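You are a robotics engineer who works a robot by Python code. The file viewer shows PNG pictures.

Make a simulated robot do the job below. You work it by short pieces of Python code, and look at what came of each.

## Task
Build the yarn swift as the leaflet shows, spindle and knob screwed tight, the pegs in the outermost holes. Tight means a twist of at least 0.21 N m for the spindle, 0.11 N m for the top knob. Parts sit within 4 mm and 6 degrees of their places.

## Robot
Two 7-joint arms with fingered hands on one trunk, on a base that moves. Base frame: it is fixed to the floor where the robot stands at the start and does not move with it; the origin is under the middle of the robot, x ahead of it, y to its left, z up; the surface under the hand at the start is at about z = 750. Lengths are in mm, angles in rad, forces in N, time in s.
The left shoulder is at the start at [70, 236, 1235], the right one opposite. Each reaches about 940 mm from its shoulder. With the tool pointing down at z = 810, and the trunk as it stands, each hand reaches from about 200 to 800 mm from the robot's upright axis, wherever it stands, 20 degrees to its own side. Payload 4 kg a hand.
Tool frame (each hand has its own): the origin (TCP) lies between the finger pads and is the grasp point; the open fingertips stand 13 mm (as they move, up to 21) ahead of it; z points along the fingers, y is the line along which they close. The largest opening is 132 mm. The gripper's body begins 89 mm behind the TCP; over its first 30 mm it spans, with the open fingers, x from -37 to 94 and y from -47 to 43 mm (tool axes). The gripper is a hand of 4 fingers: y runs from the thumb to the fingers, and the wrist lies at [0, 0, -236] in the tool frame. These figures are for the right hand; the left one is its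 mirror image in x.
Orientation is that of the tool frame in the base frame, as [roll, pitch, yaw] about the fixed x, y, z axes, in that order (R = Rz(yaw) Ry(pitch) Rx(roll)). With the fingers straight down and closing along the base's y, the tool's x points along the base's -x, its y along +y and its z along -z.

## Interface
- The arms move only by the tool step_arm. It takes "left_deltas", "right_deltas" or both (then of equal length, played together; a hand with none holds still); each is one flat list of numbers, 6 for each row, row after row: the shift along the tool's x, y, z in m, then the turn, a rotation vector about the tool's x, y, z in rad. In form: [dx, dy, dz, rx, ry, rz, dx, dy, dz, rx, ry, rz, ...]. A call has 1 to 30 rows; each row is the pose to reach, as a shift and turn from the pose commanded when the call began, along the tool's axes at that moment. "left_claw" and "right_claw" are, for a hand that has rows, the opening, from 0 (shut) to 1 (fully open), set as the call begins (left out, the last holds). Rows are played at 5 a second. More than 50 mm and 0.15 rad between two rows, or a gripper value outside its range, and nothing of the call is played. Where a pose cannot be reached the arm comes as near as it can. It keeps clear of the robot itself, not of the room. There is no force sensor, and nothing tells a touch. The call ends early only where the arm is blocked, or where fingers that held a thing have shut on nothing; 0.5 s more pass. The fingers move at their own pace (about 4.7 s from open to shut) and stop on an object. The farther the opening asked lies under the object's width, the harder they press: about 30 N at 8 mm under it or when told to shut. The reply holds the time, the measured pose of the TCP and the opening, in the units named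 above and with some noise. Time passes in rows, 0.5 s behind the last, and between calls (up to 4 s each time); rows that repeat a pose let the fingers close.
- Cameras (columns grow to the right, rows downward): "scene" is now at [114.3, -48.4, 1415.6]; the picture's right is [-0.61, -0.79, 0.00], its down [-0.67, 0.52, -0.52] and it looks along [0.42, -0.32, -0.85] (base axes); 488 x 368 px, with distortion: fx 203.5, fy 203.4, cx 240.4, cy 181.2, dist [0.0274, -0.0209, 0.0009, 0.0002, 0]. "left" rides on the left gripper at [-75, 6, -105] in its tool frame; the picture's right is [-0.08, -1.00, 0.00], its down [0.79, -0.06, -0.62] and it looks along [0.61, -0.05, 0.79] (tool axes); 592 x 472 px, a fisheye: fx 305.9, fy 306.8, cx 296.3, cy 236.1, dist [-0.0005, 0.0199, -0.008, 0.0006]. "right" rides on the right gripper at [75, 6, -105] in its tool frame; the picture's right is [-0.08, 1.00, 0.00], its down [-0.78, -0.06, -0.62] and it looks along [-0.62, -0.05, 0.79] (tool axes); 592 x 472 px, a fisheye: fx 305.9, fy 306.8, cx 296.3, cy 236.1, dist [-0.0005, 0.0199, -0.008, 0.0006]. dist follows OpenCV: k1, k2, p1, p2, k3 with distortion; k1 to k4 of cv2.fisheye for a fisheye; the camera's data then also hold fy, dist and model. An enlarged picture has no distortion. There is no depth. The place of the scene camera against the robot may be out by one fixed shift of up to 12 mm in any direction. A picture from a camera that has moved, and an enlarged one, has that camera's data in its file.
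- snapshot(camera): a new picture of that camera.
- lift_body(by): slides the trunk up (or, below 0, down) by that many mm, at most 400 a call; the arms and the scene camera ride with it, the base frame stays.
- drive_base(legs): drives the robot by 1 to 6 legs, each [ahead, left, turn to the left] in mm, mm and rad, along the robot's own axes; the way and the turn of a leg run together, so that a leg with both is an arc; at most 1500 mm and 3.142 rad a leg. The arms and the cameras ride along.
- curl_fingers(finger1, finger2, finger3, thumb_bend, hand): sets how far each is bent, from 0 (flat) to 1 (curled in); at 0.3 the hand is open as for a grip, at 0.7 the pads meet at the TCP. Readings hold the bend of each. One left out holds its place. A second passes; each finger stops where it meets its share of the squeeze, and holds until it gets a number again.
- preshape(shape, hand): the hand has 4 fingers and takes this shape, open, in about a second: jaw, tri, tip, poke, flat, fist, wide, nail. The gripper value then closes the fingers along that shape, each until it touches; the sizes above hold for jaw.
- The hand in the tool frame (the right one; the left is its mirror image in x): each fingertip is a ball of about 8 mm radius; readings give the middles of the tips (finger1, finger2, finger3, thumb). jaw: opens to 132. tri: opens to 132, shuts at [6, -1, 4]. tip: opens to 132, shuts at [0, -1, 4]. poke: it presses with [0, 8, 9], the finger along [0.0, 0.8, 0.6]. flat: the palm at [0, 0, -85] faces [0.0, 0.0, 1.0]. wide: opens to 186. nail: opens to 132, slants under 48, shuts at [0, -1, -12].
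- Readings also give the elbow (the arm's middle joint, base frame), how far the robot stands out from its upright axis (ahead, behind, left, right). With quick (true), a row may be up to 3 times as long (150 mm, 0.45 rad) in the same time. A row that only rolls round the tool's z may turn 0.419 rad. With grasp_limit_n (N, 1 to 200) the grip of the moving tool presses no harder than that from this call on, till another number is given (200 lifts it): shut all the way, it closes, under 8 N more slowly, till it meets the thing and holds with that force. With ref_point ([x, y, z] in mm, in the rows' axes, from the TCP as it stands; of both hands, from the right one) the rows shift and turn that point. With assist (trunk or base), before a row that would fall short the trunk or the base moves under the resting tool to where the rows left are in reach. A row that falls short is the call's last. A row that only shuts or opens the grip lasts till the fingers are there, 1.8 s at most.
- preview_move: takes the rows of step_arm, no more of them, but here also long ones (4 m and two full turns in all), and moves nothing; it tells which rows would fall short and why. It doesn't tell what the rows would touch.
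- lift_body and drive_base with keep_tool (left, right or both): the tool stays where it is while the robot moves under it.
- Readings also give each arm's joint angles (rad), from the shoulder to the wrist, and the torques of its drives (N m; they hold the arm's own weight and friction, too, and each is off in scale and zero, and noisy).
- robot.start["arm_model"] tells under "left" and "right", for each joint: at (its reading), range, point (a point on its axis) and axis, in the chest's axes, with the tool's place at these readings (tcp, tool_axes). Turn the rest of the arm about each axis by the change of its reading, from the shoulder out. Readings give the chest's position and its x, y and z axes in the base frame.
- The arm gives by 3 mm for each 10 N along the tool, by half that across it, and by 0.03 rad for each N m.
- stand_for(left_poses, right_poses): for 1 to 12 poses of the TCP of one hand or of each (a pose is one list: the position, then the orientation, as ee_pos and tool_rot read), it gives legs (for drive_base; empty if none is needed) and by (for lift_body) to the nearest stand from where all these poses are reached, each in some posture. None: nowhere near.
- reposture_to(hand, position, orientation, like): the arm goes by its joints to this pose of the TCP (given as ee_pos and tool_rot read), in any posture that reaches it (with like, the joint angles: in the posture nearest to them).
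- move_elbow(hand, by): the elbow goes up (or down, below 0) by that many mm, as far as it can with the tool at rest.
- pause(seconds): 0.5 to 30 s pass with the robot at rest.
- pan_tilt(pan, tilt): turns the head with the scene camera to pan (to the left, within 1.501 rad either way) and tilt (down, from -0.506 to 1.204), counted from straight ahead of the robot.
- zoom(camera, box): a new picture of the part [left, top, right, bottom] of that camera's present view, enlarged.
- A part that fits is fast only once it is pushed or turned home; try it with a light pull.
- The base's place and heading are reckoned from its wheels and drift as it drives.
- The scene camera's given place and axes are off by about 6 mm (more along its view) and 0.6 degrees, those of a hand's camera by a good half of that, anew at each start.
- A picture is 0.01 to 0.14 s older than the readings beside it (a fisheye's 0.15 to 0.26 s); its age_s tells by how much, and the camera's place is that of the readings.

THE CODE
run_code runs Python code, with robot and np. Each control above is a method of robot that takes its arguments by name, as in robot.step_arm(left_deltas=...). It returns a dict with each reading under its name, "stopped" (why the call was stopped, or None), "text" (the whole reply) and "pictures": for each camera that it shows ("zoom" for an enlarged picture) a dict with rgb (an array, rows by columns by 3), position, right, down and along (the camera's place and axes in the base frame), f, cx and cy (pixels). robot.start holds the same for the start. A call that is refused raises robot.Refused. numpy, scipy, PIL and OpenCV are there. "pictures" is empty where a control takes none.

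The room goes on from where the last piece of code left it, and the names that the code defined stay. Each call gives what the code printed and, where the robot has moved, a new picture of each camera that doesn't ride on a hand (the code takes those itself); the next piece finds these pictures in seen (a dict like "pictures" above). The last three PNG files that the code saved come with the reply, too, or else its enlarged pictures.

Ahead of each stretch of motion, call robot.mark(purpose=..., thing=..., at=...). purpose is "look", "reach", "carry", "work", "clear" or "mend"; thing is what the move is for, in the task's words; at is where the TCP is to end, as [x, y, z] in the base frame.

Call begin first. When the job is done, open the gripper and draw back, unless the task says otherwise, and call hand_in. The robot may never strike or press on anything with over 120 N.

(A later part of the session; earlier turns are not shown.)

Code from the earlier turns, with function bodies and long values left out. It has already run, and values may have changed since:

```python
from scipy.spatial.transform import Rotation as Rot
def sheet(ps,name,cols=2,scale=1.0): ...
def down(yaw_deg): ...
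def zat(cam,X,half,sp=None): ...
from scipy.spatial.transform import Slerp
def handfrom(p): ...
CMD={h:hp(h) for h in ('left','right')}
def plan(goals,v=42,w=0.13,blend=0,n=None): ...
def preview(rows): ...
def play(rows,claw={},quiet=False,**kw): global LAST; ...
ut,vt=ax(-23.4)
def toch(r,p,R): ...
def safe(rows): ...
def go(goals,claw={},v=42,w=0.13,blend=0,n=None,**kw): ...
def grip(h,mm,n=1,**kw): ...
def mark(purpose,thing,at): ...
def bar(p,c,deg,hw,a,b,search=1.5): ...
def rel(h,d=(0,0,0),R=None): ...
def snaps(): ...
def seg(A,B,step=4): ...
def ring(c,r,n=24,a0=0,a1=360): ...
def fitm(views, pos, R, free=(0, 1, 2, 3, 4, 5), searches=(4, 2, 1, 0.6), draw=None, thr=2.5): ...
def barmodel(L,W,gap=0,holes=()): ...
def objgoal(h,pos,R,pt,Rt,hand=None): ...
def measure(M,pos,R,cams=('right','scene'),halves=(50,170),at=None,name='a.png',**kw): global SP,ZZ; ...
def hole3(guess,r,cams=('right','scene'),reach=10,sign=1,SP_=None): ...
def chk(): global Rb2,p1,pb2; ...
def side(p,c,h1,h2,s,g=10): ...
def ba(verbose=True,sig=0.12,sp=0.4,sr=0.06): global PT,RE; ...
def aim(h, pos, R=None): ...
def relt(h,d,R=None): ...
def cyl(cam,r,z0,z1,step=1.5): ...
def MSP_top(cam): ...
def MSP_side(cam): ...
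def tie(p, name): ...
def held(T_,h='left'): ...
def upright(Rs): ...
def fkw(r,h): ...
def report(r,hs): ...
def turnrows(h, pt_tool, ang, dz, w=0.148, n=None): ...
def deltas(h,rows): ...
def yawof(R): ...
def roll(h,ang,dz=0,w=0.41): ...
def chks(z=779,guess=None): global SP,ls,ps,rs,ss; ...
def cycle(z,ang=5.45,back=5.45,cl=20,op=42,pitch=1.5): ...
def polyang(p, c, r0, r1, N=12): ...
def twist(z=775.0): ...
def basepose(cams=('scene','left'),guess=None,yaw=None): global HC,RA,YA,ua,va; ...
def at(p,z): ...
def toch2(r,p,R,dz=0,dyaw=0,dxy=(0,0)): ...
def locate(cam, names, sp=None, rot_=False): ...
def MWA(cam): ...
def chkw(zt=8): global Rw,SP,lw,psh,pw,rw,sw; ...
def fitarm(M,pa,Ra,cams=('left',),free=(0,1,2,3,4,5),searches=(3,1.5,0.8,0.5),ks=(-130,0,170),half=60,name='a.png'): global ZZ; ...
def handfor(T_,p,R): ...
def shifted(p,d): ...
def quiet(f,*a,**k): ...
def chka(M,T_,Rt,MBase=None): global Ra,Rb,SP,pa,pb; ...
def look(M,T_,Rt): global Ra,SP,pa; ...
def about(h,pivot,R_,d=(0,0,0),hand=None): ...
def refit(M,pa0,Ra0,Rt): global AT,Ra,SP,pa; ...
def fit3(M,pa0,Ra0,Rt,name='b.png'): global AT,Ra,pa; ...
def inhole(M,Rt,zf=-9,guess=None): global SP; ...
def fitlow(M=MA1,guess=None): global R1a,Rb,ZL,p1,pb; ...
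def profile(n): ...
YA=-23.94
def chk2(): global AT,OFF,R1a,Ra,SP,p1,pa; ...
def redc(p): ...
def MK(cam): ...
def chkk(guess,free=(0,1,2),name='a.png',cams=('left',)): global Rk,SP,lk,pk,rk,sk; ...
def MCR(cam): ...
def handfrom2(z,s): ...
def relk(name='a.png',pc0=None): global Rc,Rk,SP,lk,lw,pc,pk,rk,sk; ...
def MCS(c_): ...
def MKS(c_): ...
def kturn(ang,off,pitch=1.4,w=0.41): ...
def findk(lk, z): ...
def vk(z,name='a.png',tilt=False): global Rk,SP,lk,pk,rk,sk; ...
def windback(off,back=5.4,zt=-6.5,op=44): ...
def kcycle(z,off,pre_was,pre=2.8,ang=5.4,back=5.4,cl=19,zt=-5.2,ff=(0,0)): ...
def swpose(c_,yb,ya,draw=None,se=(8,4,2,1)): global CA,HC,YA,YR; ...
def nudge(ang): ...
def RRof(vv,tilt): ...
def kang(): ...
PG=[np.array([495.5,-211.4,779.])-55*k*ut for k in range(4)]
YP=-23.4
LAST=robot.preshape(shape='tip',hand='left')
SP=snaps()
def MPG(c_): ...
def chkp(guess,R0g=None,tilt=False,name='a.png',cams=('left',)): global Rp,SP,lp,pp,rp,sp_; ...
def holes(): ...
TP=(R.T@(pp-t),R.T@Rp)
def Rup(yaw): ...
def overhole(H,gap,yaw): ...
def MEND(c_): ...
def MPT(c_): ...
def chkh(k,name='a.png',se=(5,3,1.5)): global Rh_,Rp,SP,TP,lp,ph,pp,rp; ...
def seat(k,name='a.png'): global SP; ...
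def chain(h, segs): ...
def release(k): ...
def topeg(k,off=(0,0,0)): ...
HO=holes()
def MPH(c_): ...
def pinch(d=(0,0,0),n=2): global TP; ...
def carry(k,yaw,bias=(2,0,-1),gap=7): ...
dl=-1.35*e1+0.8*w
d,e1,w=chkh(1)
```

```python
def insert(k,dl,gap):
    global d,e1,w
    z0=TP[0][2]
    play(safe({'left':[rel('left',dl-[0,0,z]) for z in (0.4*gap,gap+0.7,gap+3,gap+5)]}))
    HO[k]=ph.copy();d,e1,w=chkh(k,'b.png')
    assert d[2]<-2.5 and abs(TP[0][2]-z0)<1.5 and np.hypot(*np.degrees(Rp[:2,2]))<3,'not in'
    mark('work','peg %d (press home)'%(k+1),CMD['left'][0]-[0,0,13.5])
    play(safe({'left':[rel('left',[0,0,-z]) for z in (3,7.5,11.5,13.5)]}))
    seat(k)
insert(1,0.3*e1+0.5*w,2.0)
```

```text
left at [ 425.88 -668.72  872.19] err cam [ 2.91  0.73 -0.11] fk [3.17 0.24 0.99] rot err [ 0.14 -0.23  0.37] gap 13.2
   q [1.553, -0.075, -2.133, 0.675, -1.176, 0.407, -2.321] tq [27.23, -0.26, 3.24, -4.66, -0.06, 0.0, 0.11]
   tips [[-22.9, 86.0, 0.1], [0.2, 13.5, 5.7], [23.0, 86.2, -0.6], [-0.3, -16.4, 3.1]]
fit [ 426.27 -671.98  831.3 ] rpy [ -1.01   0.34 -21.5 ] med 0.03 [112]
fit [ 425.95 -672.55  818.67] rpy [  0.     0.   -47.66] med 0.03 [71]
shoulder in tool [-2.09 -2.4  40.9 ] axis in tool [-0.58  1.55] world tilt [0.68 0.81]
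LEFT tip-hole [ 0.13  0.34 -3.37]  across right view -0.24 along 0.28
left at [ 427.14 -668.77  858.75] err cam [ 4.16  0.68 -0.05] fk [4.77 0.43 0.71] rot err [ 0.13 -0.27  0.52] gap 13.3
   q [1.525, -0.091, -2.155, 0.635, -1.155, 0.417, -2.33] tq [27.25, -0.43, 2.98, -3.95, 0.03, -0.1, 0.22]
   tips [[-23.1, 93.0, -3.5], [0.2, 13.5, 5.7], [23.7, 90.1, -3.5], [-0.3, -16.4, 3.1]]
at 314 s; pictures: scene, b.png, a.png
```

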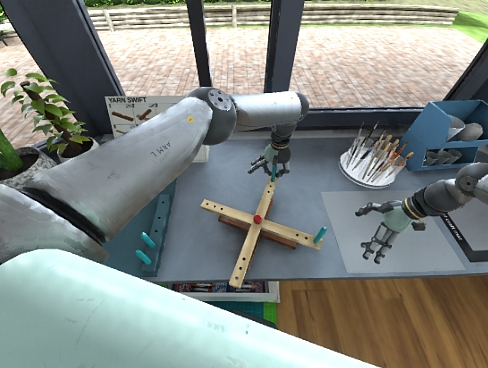

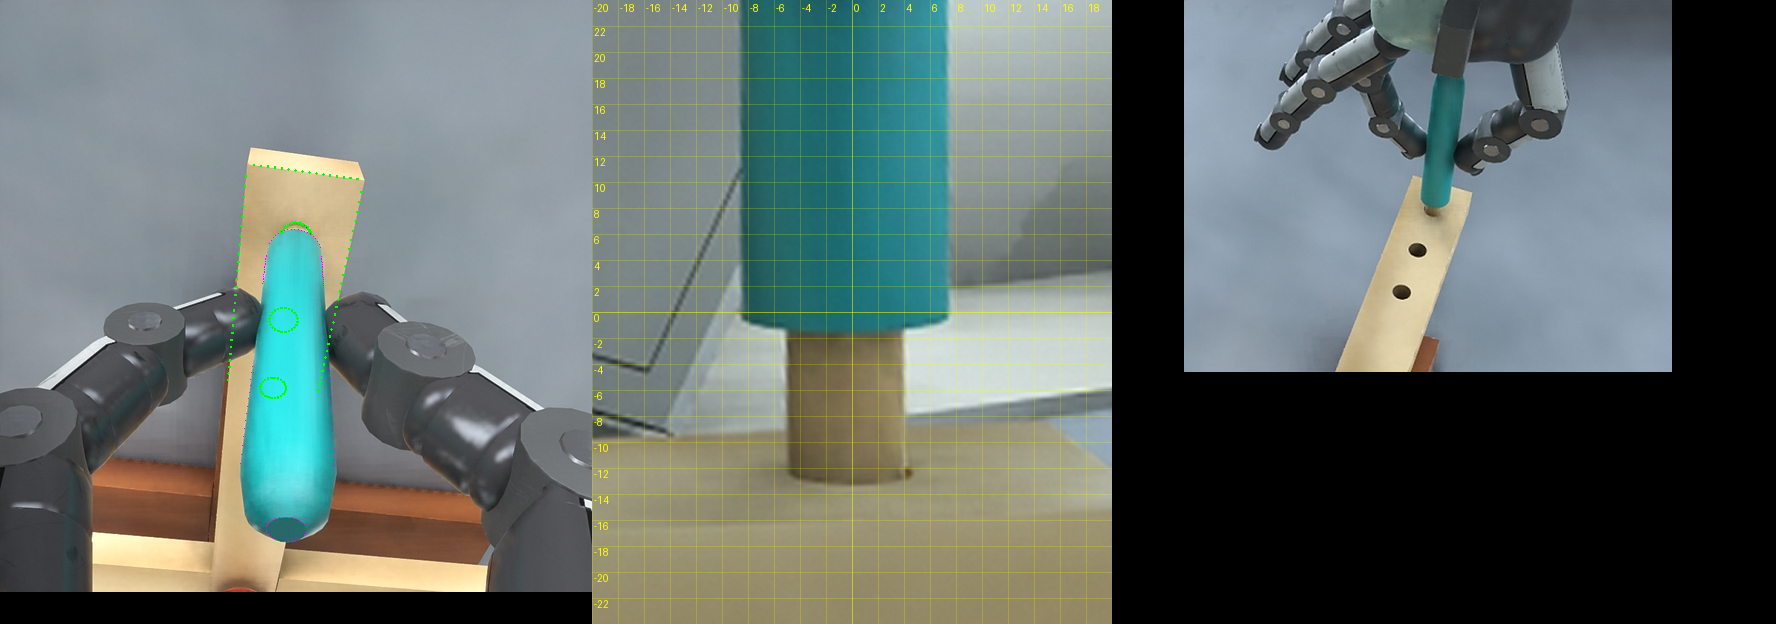

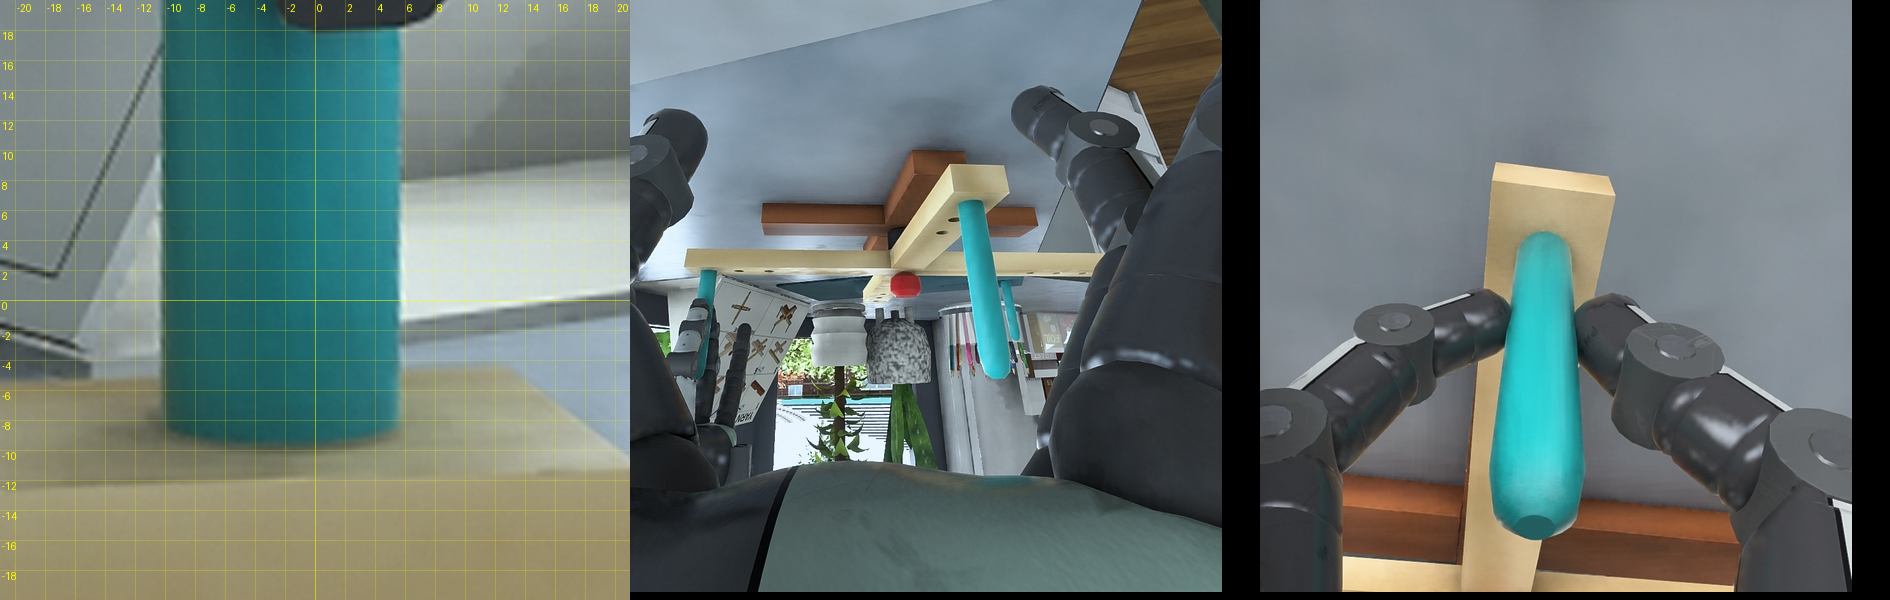

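```python
GC1=np.array([436.06,-187.6,819.57])+0.4*ut
def release(k):
    p0,R0_=CMD['left'];mark('clear','peg %d'%(k+1),at(p0,945))
    play({'left':[(p0+[0,0,z],R0_) for z in (0,1,2)]},{'left':38},quiet=True)
    seat(k,'b.png');print(LAST['left_finger_gap']);assert LAST['left_finger_gap']>32
def topeg(k,g):
    p0,R0_=CMD['left'];up=at(p0,945)
    play(safe(chain('left',[([(up,R0_)],34,0)])),quiet=True)
    mark('reach','peg %d'%(k+1),g);S=Slerp([0,1],Rot.from_matrix([R0_,down(YP)]))
    rows=chain('left',[([(at(up+0.5*(g-up),945),S(0.5).as_matrix()),(at(g,903),down(YP))],44,25),([(g,down(YP))],28,0)])
    play(safe(rows),{'left':34})
release(1)
topeg(2,GC1-55*ut)
PG[2]=np.array([437.2,-188.4,779.5])-55*ut
off=chkp(PG[2],tilt=True)
```

```text
37.4
left at [ 387.29 -166.03  820.05] err cam [ 1.34 -0.11  0.48] fk [ 2.08  1.41 -0.07] rot err [ 0.1  -0.4   0.15] gap 34.4
   q [1.602, 1.478, -2.222, 2.213, -1.051, -0.354, -2.152] tq [7.0, -0.86, 4.48, 3.46, 0.06, -0.1, 0.07]
   tips [[-22.9, 103.5, -11.9], [-0.1, 25.3, 5.5], [23.0, 101.3, -10.6], [0.7, -26.3, 3.3]]
fit [ 387.98 -166.39  779.75] rpy [-0.23 -0.03  0.  ] med 0.02 [114]
shoulder in tool [-0.55 -0.23 40.3 ] at tips [-0.68  0.05  5.3 ] axis in tool (deg) [-0.21  0.45]
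at 322 s; pictures: scene, b.png, a.png
```

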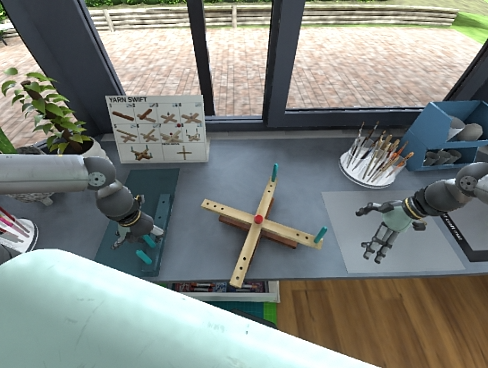

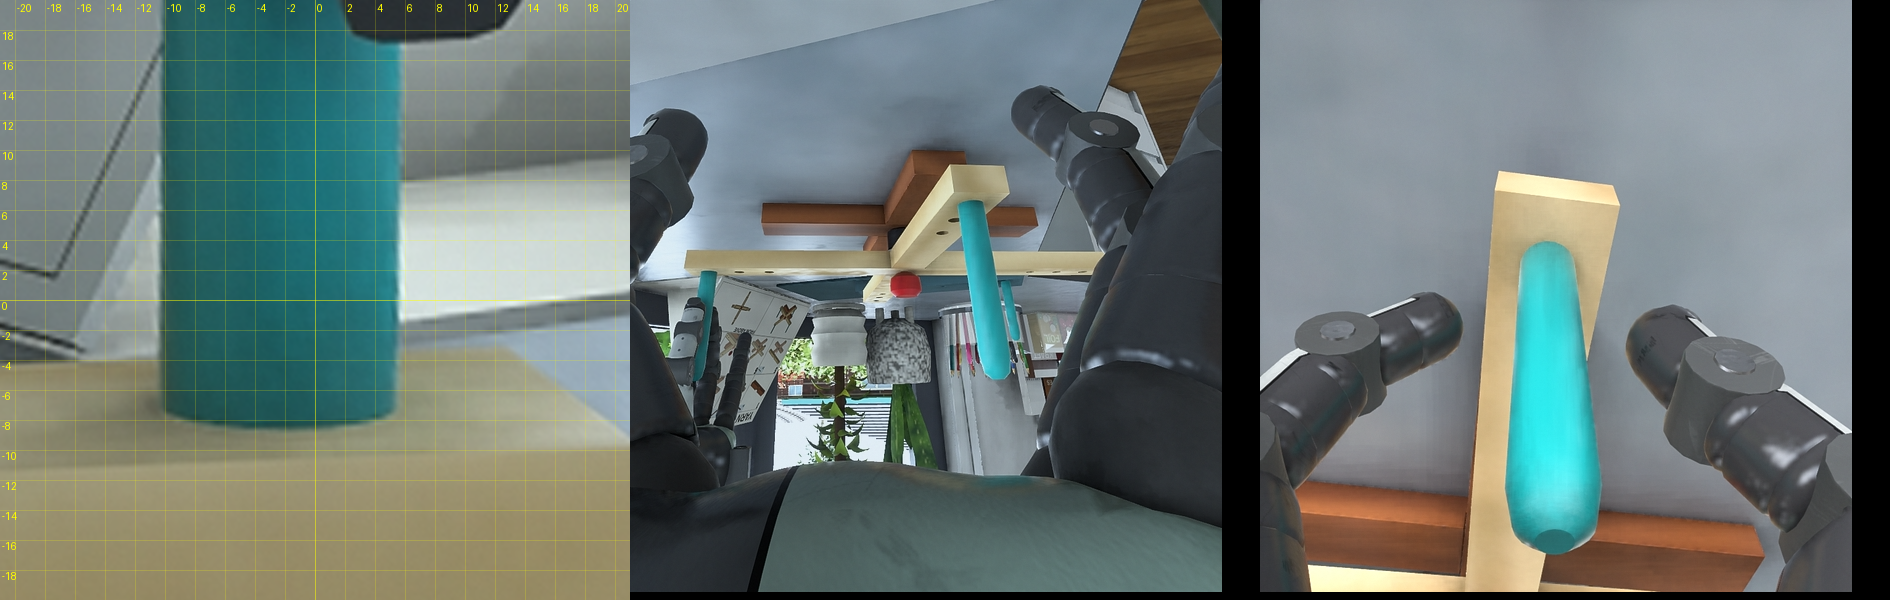

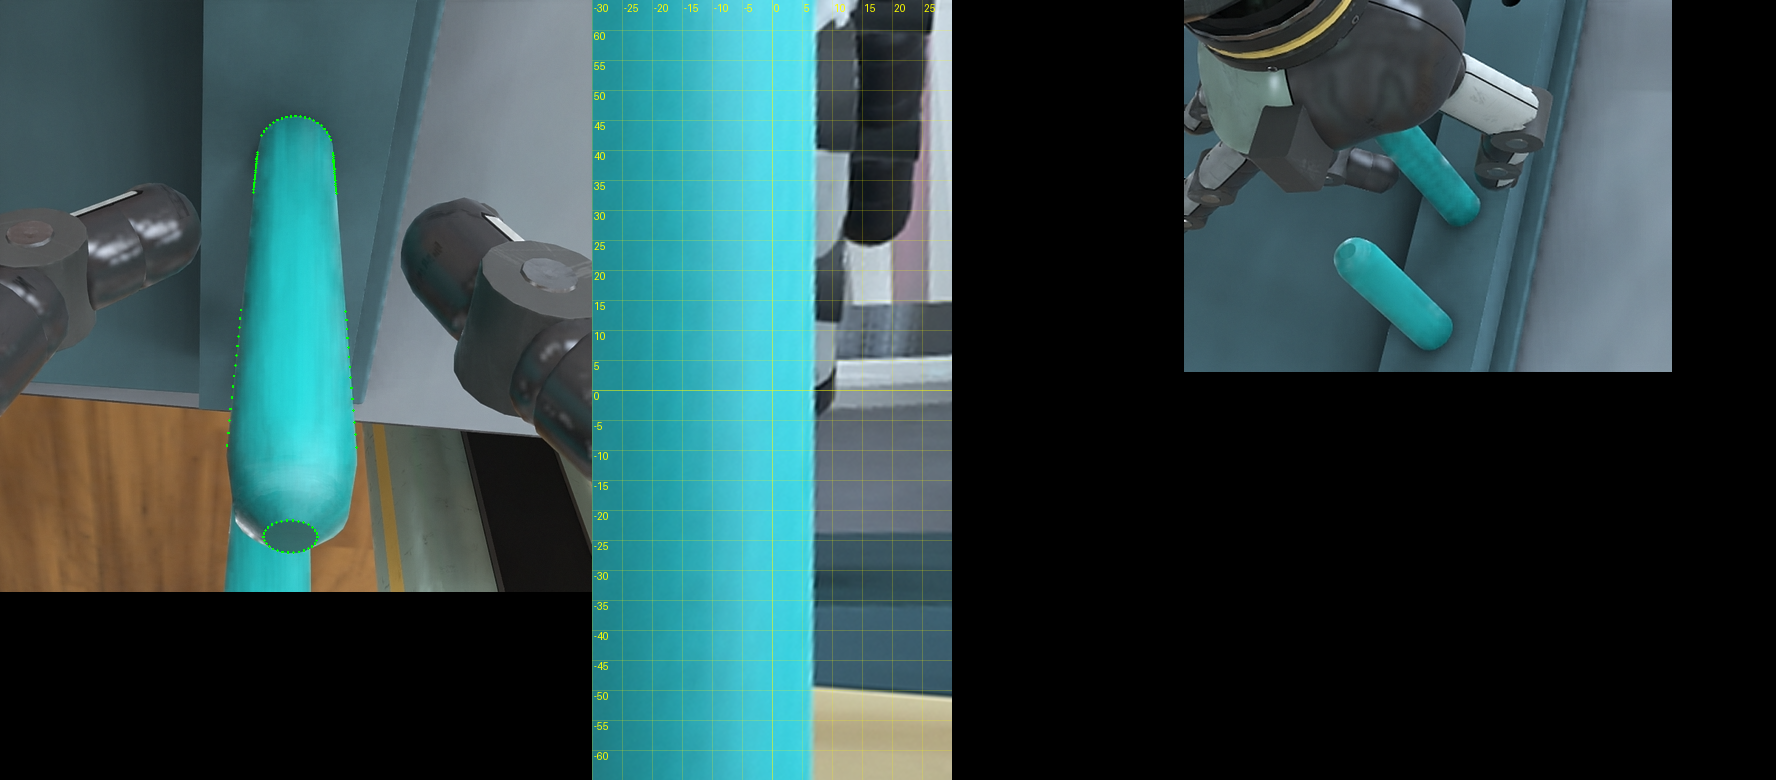

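```python
def pinch(d=(0,0,0),n=4):
    global TP
    play({'left':[relt('left',d)]*n},{'left':12})
    o=chkp(pp+[0,0,1.5],tilt=True);t,R=handfrom(SP['left']);TP=(R.T@(pp-t),R.T@Rp);return o
off=pinch([1.6,1.1,0]);GC2=CMD['left'][0].copy()
swpose(CA,YA,YR);HO=holes()
```

```text
left at [ 385.15 -163.92  819.45] err cam [ 0.23  0.35 -0.12] fk [1.52 1.26 0.52] rot err [ 0.16 -0.34  0.23] gap 14.5
   q [1.602, 1.487, -2.222, 2.22, -1.052, -0.358, -2.154] tq [7.59, -0.69, 5.32, 3.84, -0.05, -0.03, 0.11]
   tips [[-22.5, 98.6, -9.2], [-1.0, 14.0, 3.3], [22.8, 99.0, -9.1], [-0.1, -15.9, 3.0]]
fit [ 387.68 -166.06  779.92] rpy [ 0.47  0.24 -0.  ] med 0.02 [113]
shoulder in tool [-3.   -1.17 39.53] at tips [-3.4  -1.2   4.54] axis in tool (deg) [-0.65 -0.06]
base [ 291.2  -524.97  774.5 ] yaw -48.05 arms [ 291.06 -525.63  818.7 ] yaw -47.45
at 323 s; pictures: scene, a.png
```

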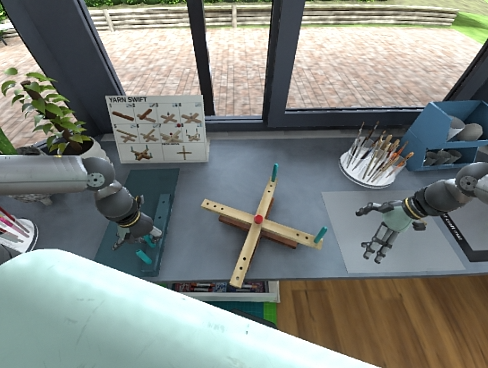

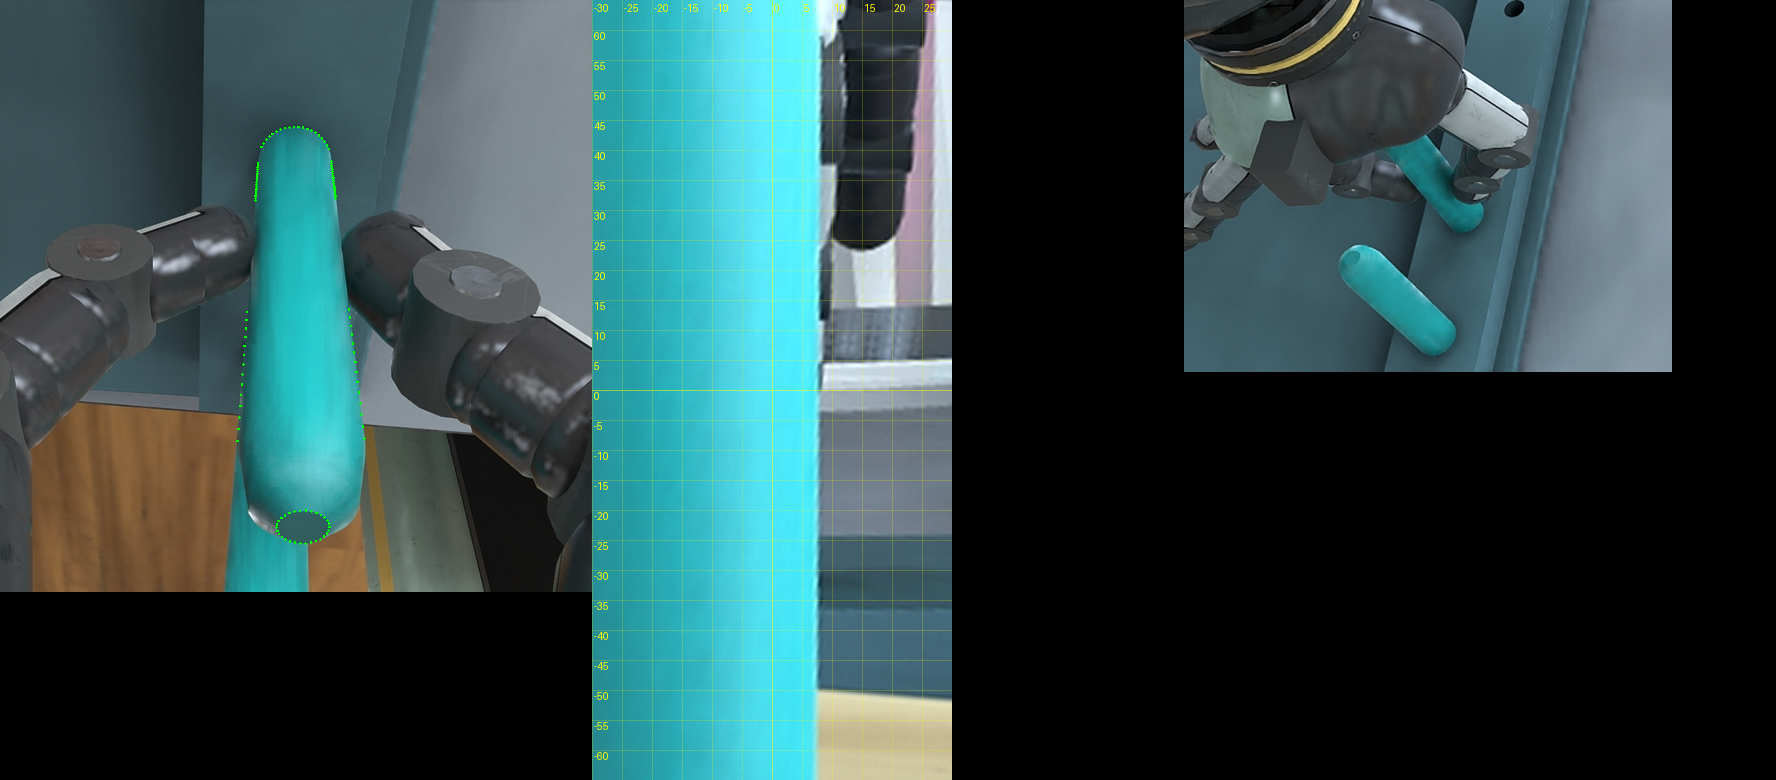

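```python
d,e1,w=carry(2,-28,bias=(1.5,0,-1.5),gap=6)
```

```text
left at [ 435.61 -388.09  883.47] err cam [ 1.18 -0.38  1.77] fk [ 0.4  -0.05  1.99] rot err [ 0.23 -0.26  0.39] gap 13.0
   q [1.637, 0.864, -1.965, 1.88, -1.225, -0.07, -1.871] tq [19.84, -0.1, 6.58, 0.78, 0.03, -0.04, 0.2]
   tips [[-22.6, 82.8, 0.9], [-0.2, 14.2, 5.6], [22.7, 82.5, 0.5], [0.5, -16.1, 3.5]]
fit [ 437.73 -391.38  843.38] rpy [-1.23  0.14 -4.44] med 0.02 [110]
fit [ 438.03 -390.52  820.27] rpy [ 0.    0.   42.85] med 0.05 [110]
shoulder in tool [-2.86 -2.12 40.12] axis in tool [-0.42  1.45] world tilt [0.23 1.21]
LEFT tip-hole [-0.37 -1.21  7.11]  across right view 0.47 along -1.17
at 326 s; pictures: scene, a.png
```

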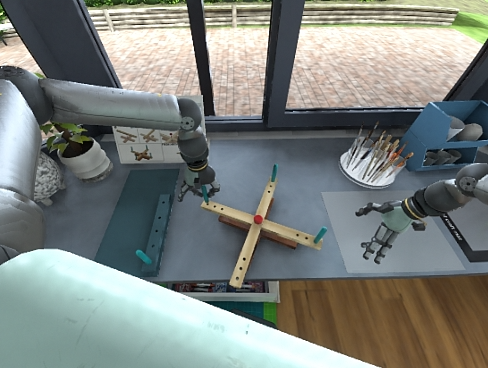

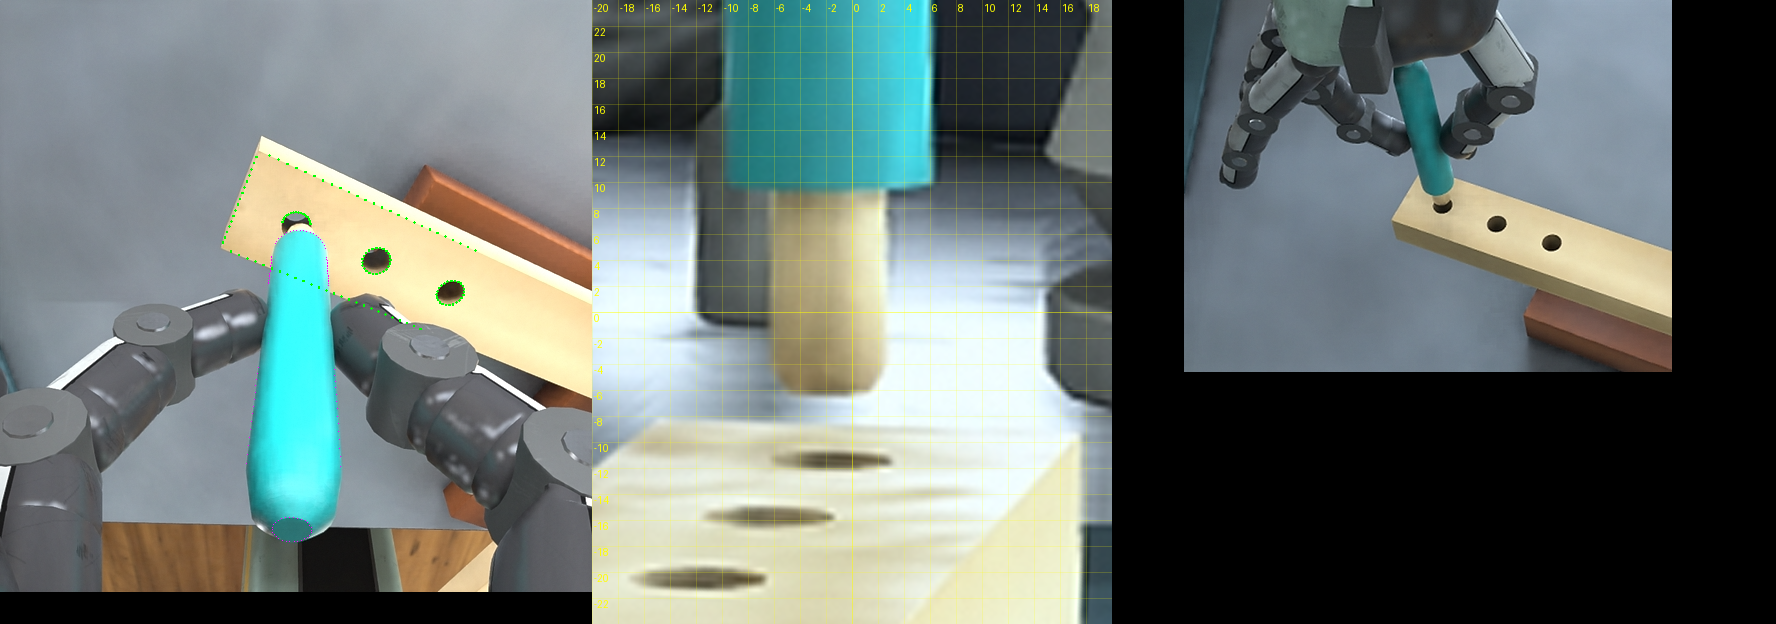

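```python
def insert(k,dl,gap):
    global d,e1,w
    z0=TP[0][2]
    play(safe({'left':[rel('left',dl-[0,0,z]) for z in (0.3*gap,0.75*gap,gap+1,gap+3.3,gap+5)]}))
    HO[k]=ph.copy();d,e1,w=chkh(k,'b.png')
    assert d[2]<-2.3 and abs(TP[0][2]-z0)<1.5 and np.hypot(*np.degrees(Rp[:2,2]))<3,'not in'
    mark('work','peg %d (press home)'%(k+1),CMD['left'][0]-[0,0,13.5])
    play(safe({'left':[rel('left',[0,0,-z]) for z in (3,7.5,11.5,13.5)]}))
    seat(k)
insert(2,0.2*e1+1.15*w,5.6)
```

```text
left at [ 436.92 -386.95  871.3 ] err cam [ 1.62 -0.02  0.21] fk [ 0.72 -0.43  0.96] rot err [ 0.14 -0.11  0.38] gap 13.4
   q [1.614, 0.86, -1.972, 1.862, -1.203, -0.084, -1.887] tq [18.34, -0.12, 6.14, 1.07, -0.05, -0.14, 0.11]
   tips [[-22.7, 80.2, 2.3], [-0.2, 14.2, 5.6], [23.3, 80.7, 2.3], [-0.1, -14.3, 3.4]]
fit [ 439.02 -389.92  831.47] rpy [-0.61  0.39 -4.44] med 0.03 [112]
fit [ 438.18 -389.95  817.58] rpy [ 0.    0.   42.76] med 0.04 [108]
shoulder in tool [-2.76 -1.73 39.87] axis in tool [-0.8   0.83] world tilt [0.44 0.58]
LEFT tip-hole [ 0.72 -0.13 -2.11]  across right view 0.65 along 0.35
Traceback (most recent call last):
  File "code179", line 11, in <module>
    insert(2,0.2*e1+1.15*w,5.6)
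    ~~~~~~^^^^^^^^^^^^^^^^^^^^^
  File "code179", line 7, in insert
    assert d[2]<-2.3 and abs(TP[0][2]-z0)<1.5 and np.hypot(*np.degrees(Rp[:2,2]))<3,'not in'
           ^^^^^^^^^^^^^^^^^^^^^^^^^^^^^^^^^^^^^^^^^^^^^^^^^^^^^^^^^^^^^^^^^^^^^^^^
AssertionError: not in
at 327 s; pictures: scene, b.png
```

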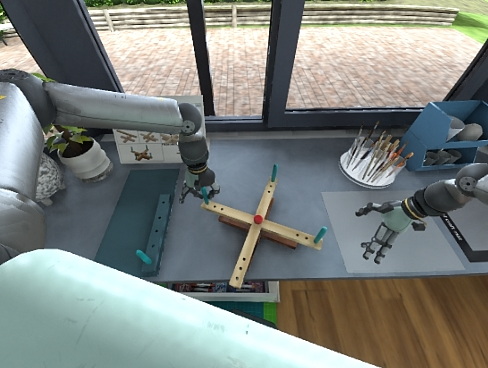

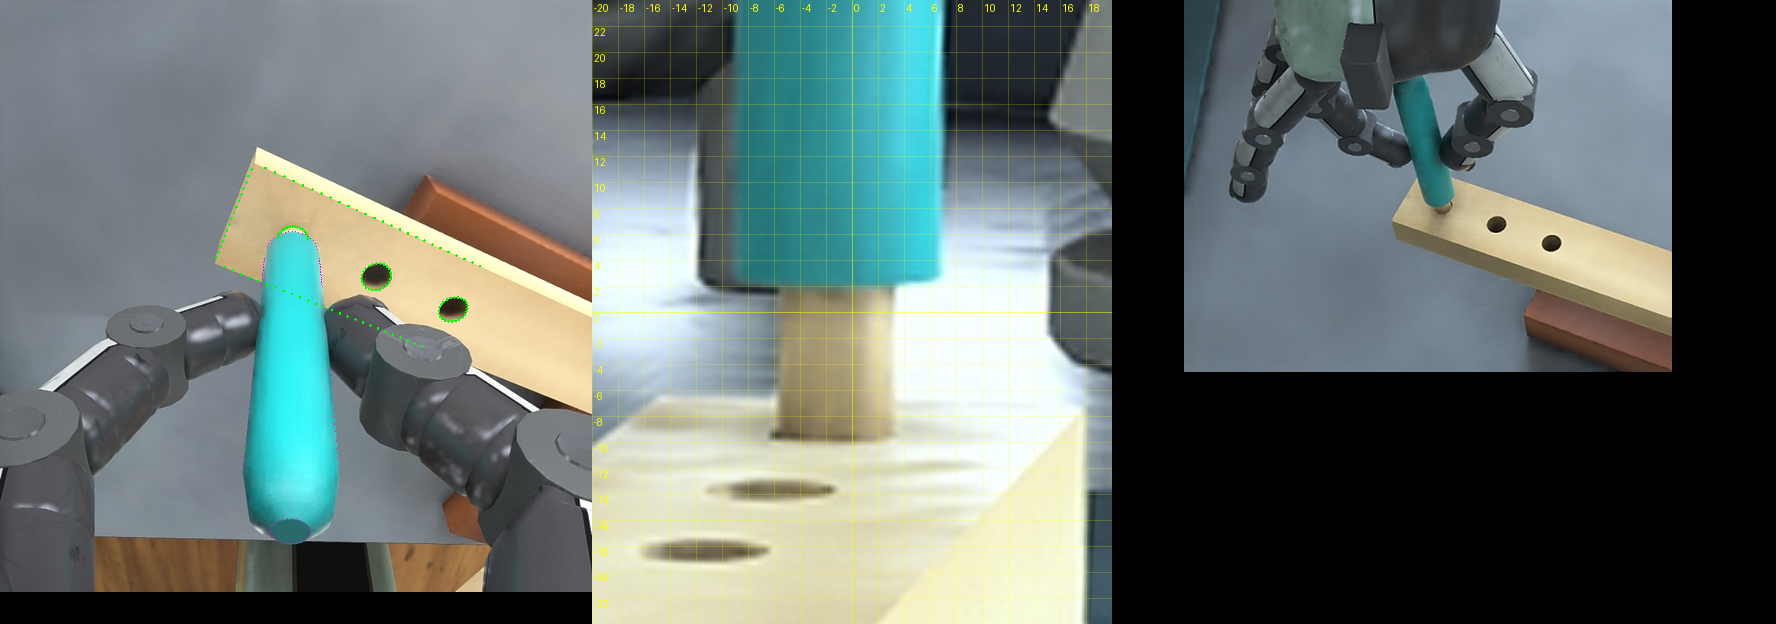

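```python
mark('work','peg 3 (press home)',CMD['left'][0]-[0,0,13.5])
play(safe({'left':[rel('left',[0,0,-z]) for z in (3,7.5,11.5,13.3)]}))
seat(2)
```

```text
left at [ 437.36 -384.6   858.79] err cam [2.07 2.33 0.99] fk [2.46 2.15 0.85] rot err [ 0.21 -0.15  0.44] gap 12.2
   q [1.588, 0.859, -1.981, 1.843, -1.178, -0.101, -1.902] tq [19.35, 0.94, 6.31, 1.57, -0.08, -0.04, 0.17]
   tips [[-23.1, 82.8, 1.5], [-0.2, 14.2, 5.6], [22.8, 84.3, 0.5], [0.2, -15.8, 4.2]]
at 328 s; pictures: scene, a.png
```

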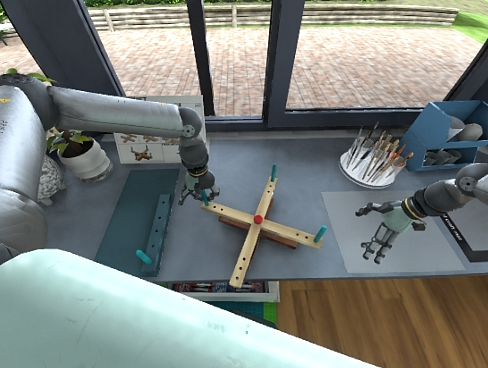

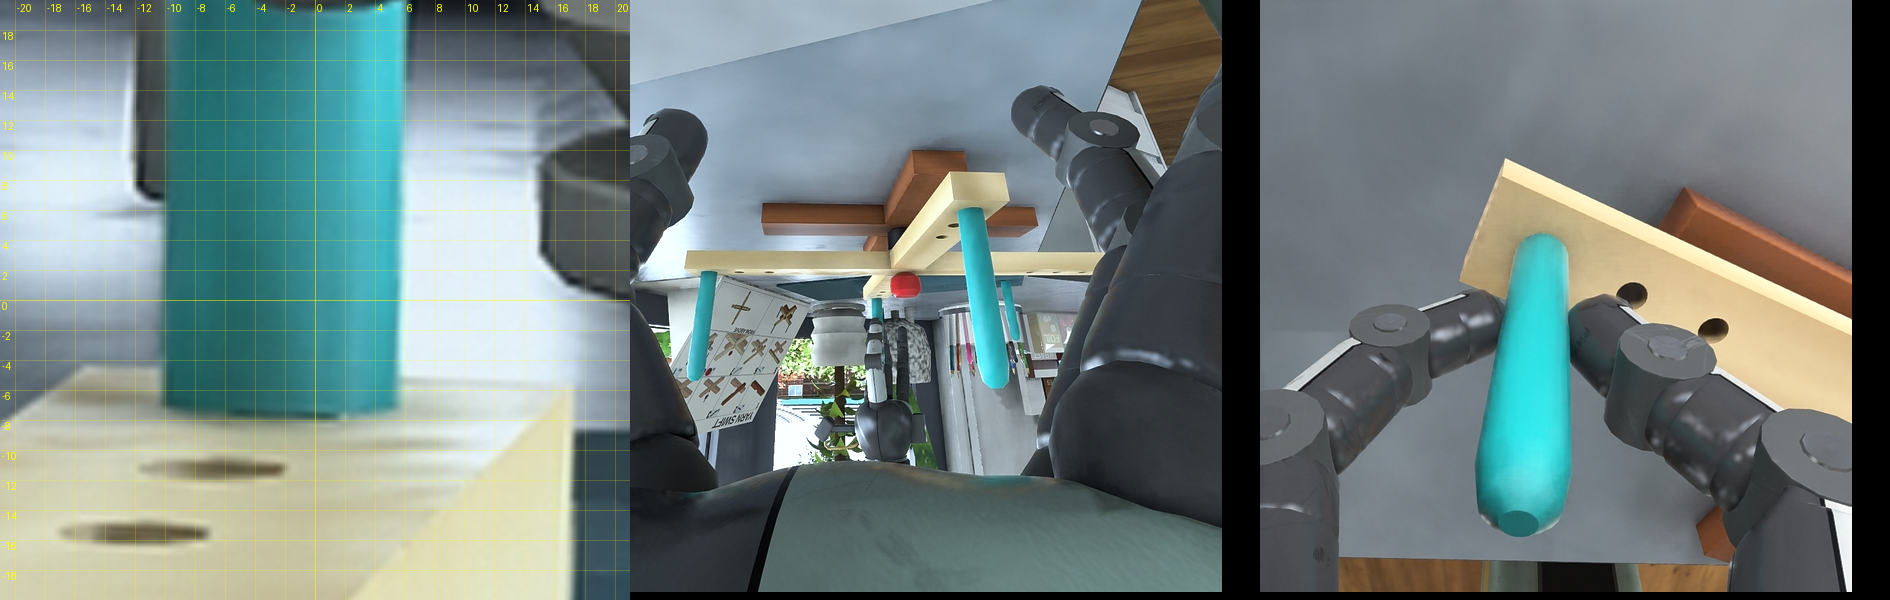

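```python
release(2)
```

```text
36.4
at 331 s; pictures: scene, b.png
```

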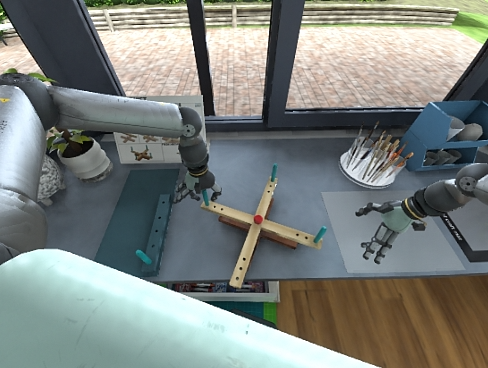

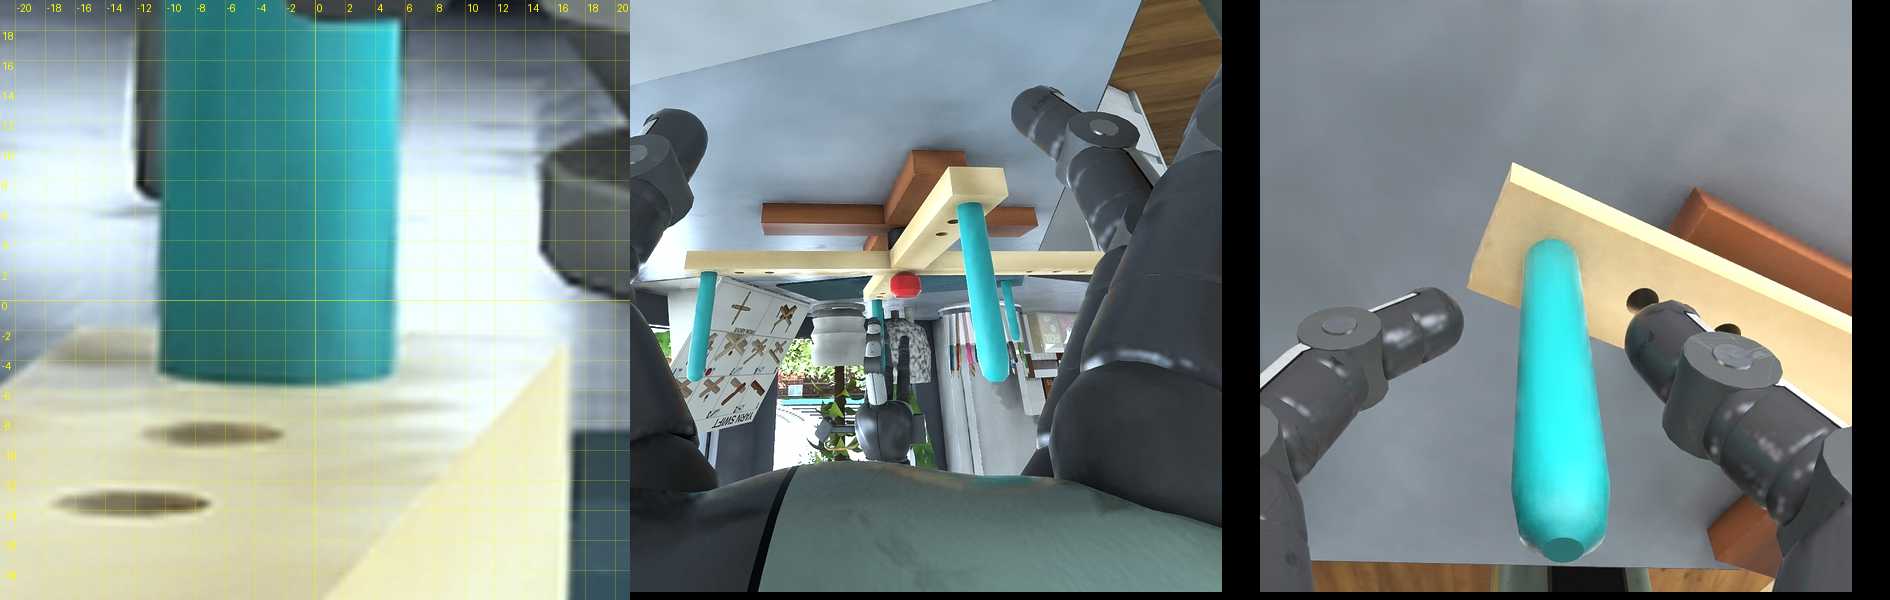

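```python
topeg(3,GC2-54.3*ut)
PG[3]=np.array([387.8,-166.2,779.7])-55*ut
off=chkp(PG[3],tilt=True)
```

```text
Traceback (most recent call last):
  File "code182", line 2, in <module>
    topeg(3,GC2-54.3*ut)
    ~~~~~^^^^^^^^^^^^^^^
  File "code176", line 12, in topeg
    play(safe(rows),{'left':34})
         ~~~~^^^^^^
  File "code20", line 4, in safe
    if 'every row is in reach' not in t: raise RuntimeError(t)
                                         ^^^^^^^^^^^^^^^^^^^^^
RuntimeError: left hand would fall short: row 7, 8, 9 (row 7: joint 4 at its end (1 is at the shoulder); short by 21.0 mm and 0.0 rad; another posture of the arm reaches the last pose; with assist the robot looks for a place from which the rows are in reach)
left fingertips at the last pose, as now bent (base frame): [[397.0, -58.0, 831.0], [346.0, -118.0, 814.0], [354.0, -42.0, 829.0], [325.0, -169.0, 815.0]]
at 332 s; pictures: scene
```

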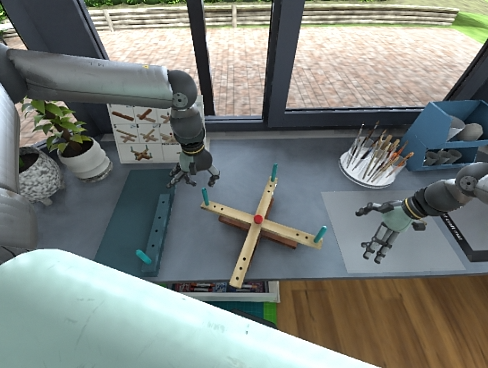

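```python
g=GC2-54.3*ut
mark('reach','peg 4',g)
LAST=robot.lift_body(by=45,keep_tool='left');print(LAST['stopped'],LAST['chest position'],LAST['left_ee_pos'],LAST['right_ee_pos'])
CMD['right']=(CMD['right'][0]+[0,0,45],CMD['right'][1])
report(LAST,['left','right'])
up,R0_=CMD['left'];S=Slerp([0,1],Rot.from_matrix([R0_,down(YP)]))
rows1=chain('left',[([(at(up+0.5*(g-up),940),S(0.5).as_matrix()),(at(g,903),down(YP))],44,25)])
rows=chain('left',[([(at(up+0.5*(g-up),940),S(0.5).as_matrix()),(at(g,903),down(YP))],44,25),([(g,down(YP))],28,0)])
preview(rows);print(g)
```

```text
None [-103.4, -255.4, 1330.7] [436.5, -385.5, 944.3] [107.2, -811.0, 886.6]
left at [ 435.82 -386.49  944.79] err cam [ 0.52  0.45 -0.21] fk [-0.82  2.86  0.41] rot err [ 0.2  -0.14  0.33] gap 36.8
   q [1.754, 0.853, -2.072, 1.911, -1.187, -0.012, -1.841] tq [19.25, -1.45, 6.47, 0.19, -0.15, 0.0, 0.21]
   tips [[-22.8, 101.7, -11.7], [-0.1, 28.1, 5.7], [22.8, 99.8, -10.0], [0.1, -28.3, 3.7]]
right at [ 107.48 -810.97  886.51] err cam [ 1.48  1.03 -0.49] fk [0.13 1.5  2.35] rot err [-0.33  0.01  0.02] gap 90.5
   q [1.473, 0.909, -1.916, 1.499, -0.937, 0.344, -1.054] tq [17.36, 1.08, 7.1, 1.16, 0.34, 0.28, 0.15]
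   tips [[23.3, 100.9, -9.8], [-0.3, 55.4, 5.1], [-24.1, 103.4, -12.0], [0.5, -56.6, 3.0]]
every row is in reach
left fingertips at the last pose, as now bent (base frame): [[396.0, -58.0, 831.0], [345.0, -118.0, 814.0], [353.0, -42.0, 829.0], [324.0, -168.0, 815.0]]
[ 335.08 -142.71  819.57]
at 333 s; pictures: scene
```

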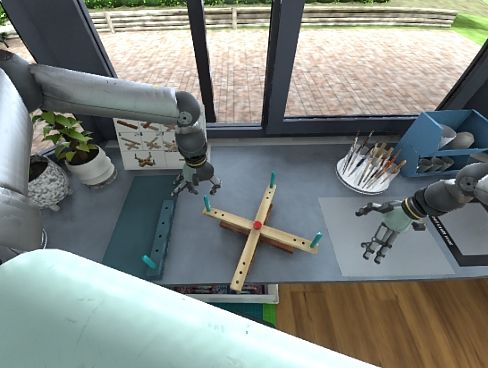

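```python
play(safe(rows1),{'left':34})
PG[3]=np.array([387.8,-166.2,779.7])-55*ut
SP=snaps();l_=zat('left',at(PG[3],850),60,SP['left']);dr=[]
p_,R_=fitm([(l_,MPG)],PG[3],np.eye(3),free=(0,1,2),searches=(5,3,2,1,0.6),thr=1.0,draw=dr);sheet(dr,'b.png',cols=1)
t,R=handfrom(SP['left']);o=R.T@(p_+[0,0,95]-t);print(o)
assert abs(o[0]+2.4)<6 and abs(o[1]+1.2)<4.5
go({'left':[(g,down(YP))]},v=28)
off=chkp(PG[3],tilt=True)
```

```text
left at [ 334.12 -143.25  903.67] err cam [-0.97 -0.54  0.67] fk [-0.29  0.92 -0.14] rot err [-0.15 -0.29  0.11] gap 32.9
   q [1.644, 1.649, -2.18, 2.44, -1.203, -0.403, -2.077] tq [3.8, -2.17, 4.67, 3.91, -0.05, -0.02, 0.22]
   tips [[-22.8, 100.9, -11.0], [-0.2, 25.6, 5.4], [22.7, 101.9, -12.4], [-0.8, -25.9, 4.3]]
fit [ 334.64 -142.27  780.5 ] rpy [0. 0. 0.] med 0.06 [129]
[ 0.07  1.12 28.17]
left at [ 333.64 -140.97  818.11] err cam [-1.44  1.74 -1.46] fk [-0.03  2.12 -1.43] rot err [ 0.07 -0.26  0.13] gap 32.9
   q [1.283, 1.484, -2.147, 2.244, -0.843, -0.515, -2.224] tq [5.38, 5.02, 3.8, 5.05, 0.01, -0.09, 0.04]
   tips [[-22.8, 100.9, -11.0], [-0.2, 25.6, 5.4], [22.7, 101.9, -12.4], [-0.8, -25.9, 4.3]]
fit [ 336.62 -142.73  777.77] rpy [0.   0.02 0.  ] med 0.02 [114]
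shoulder in tool [-3.28 -0.55 40.35] at tips [-3.42 -0.45  5.35] axis in tool (deg) [-0.23  0.17]
at 336 s; pictures: scene, b.png, a.png
```

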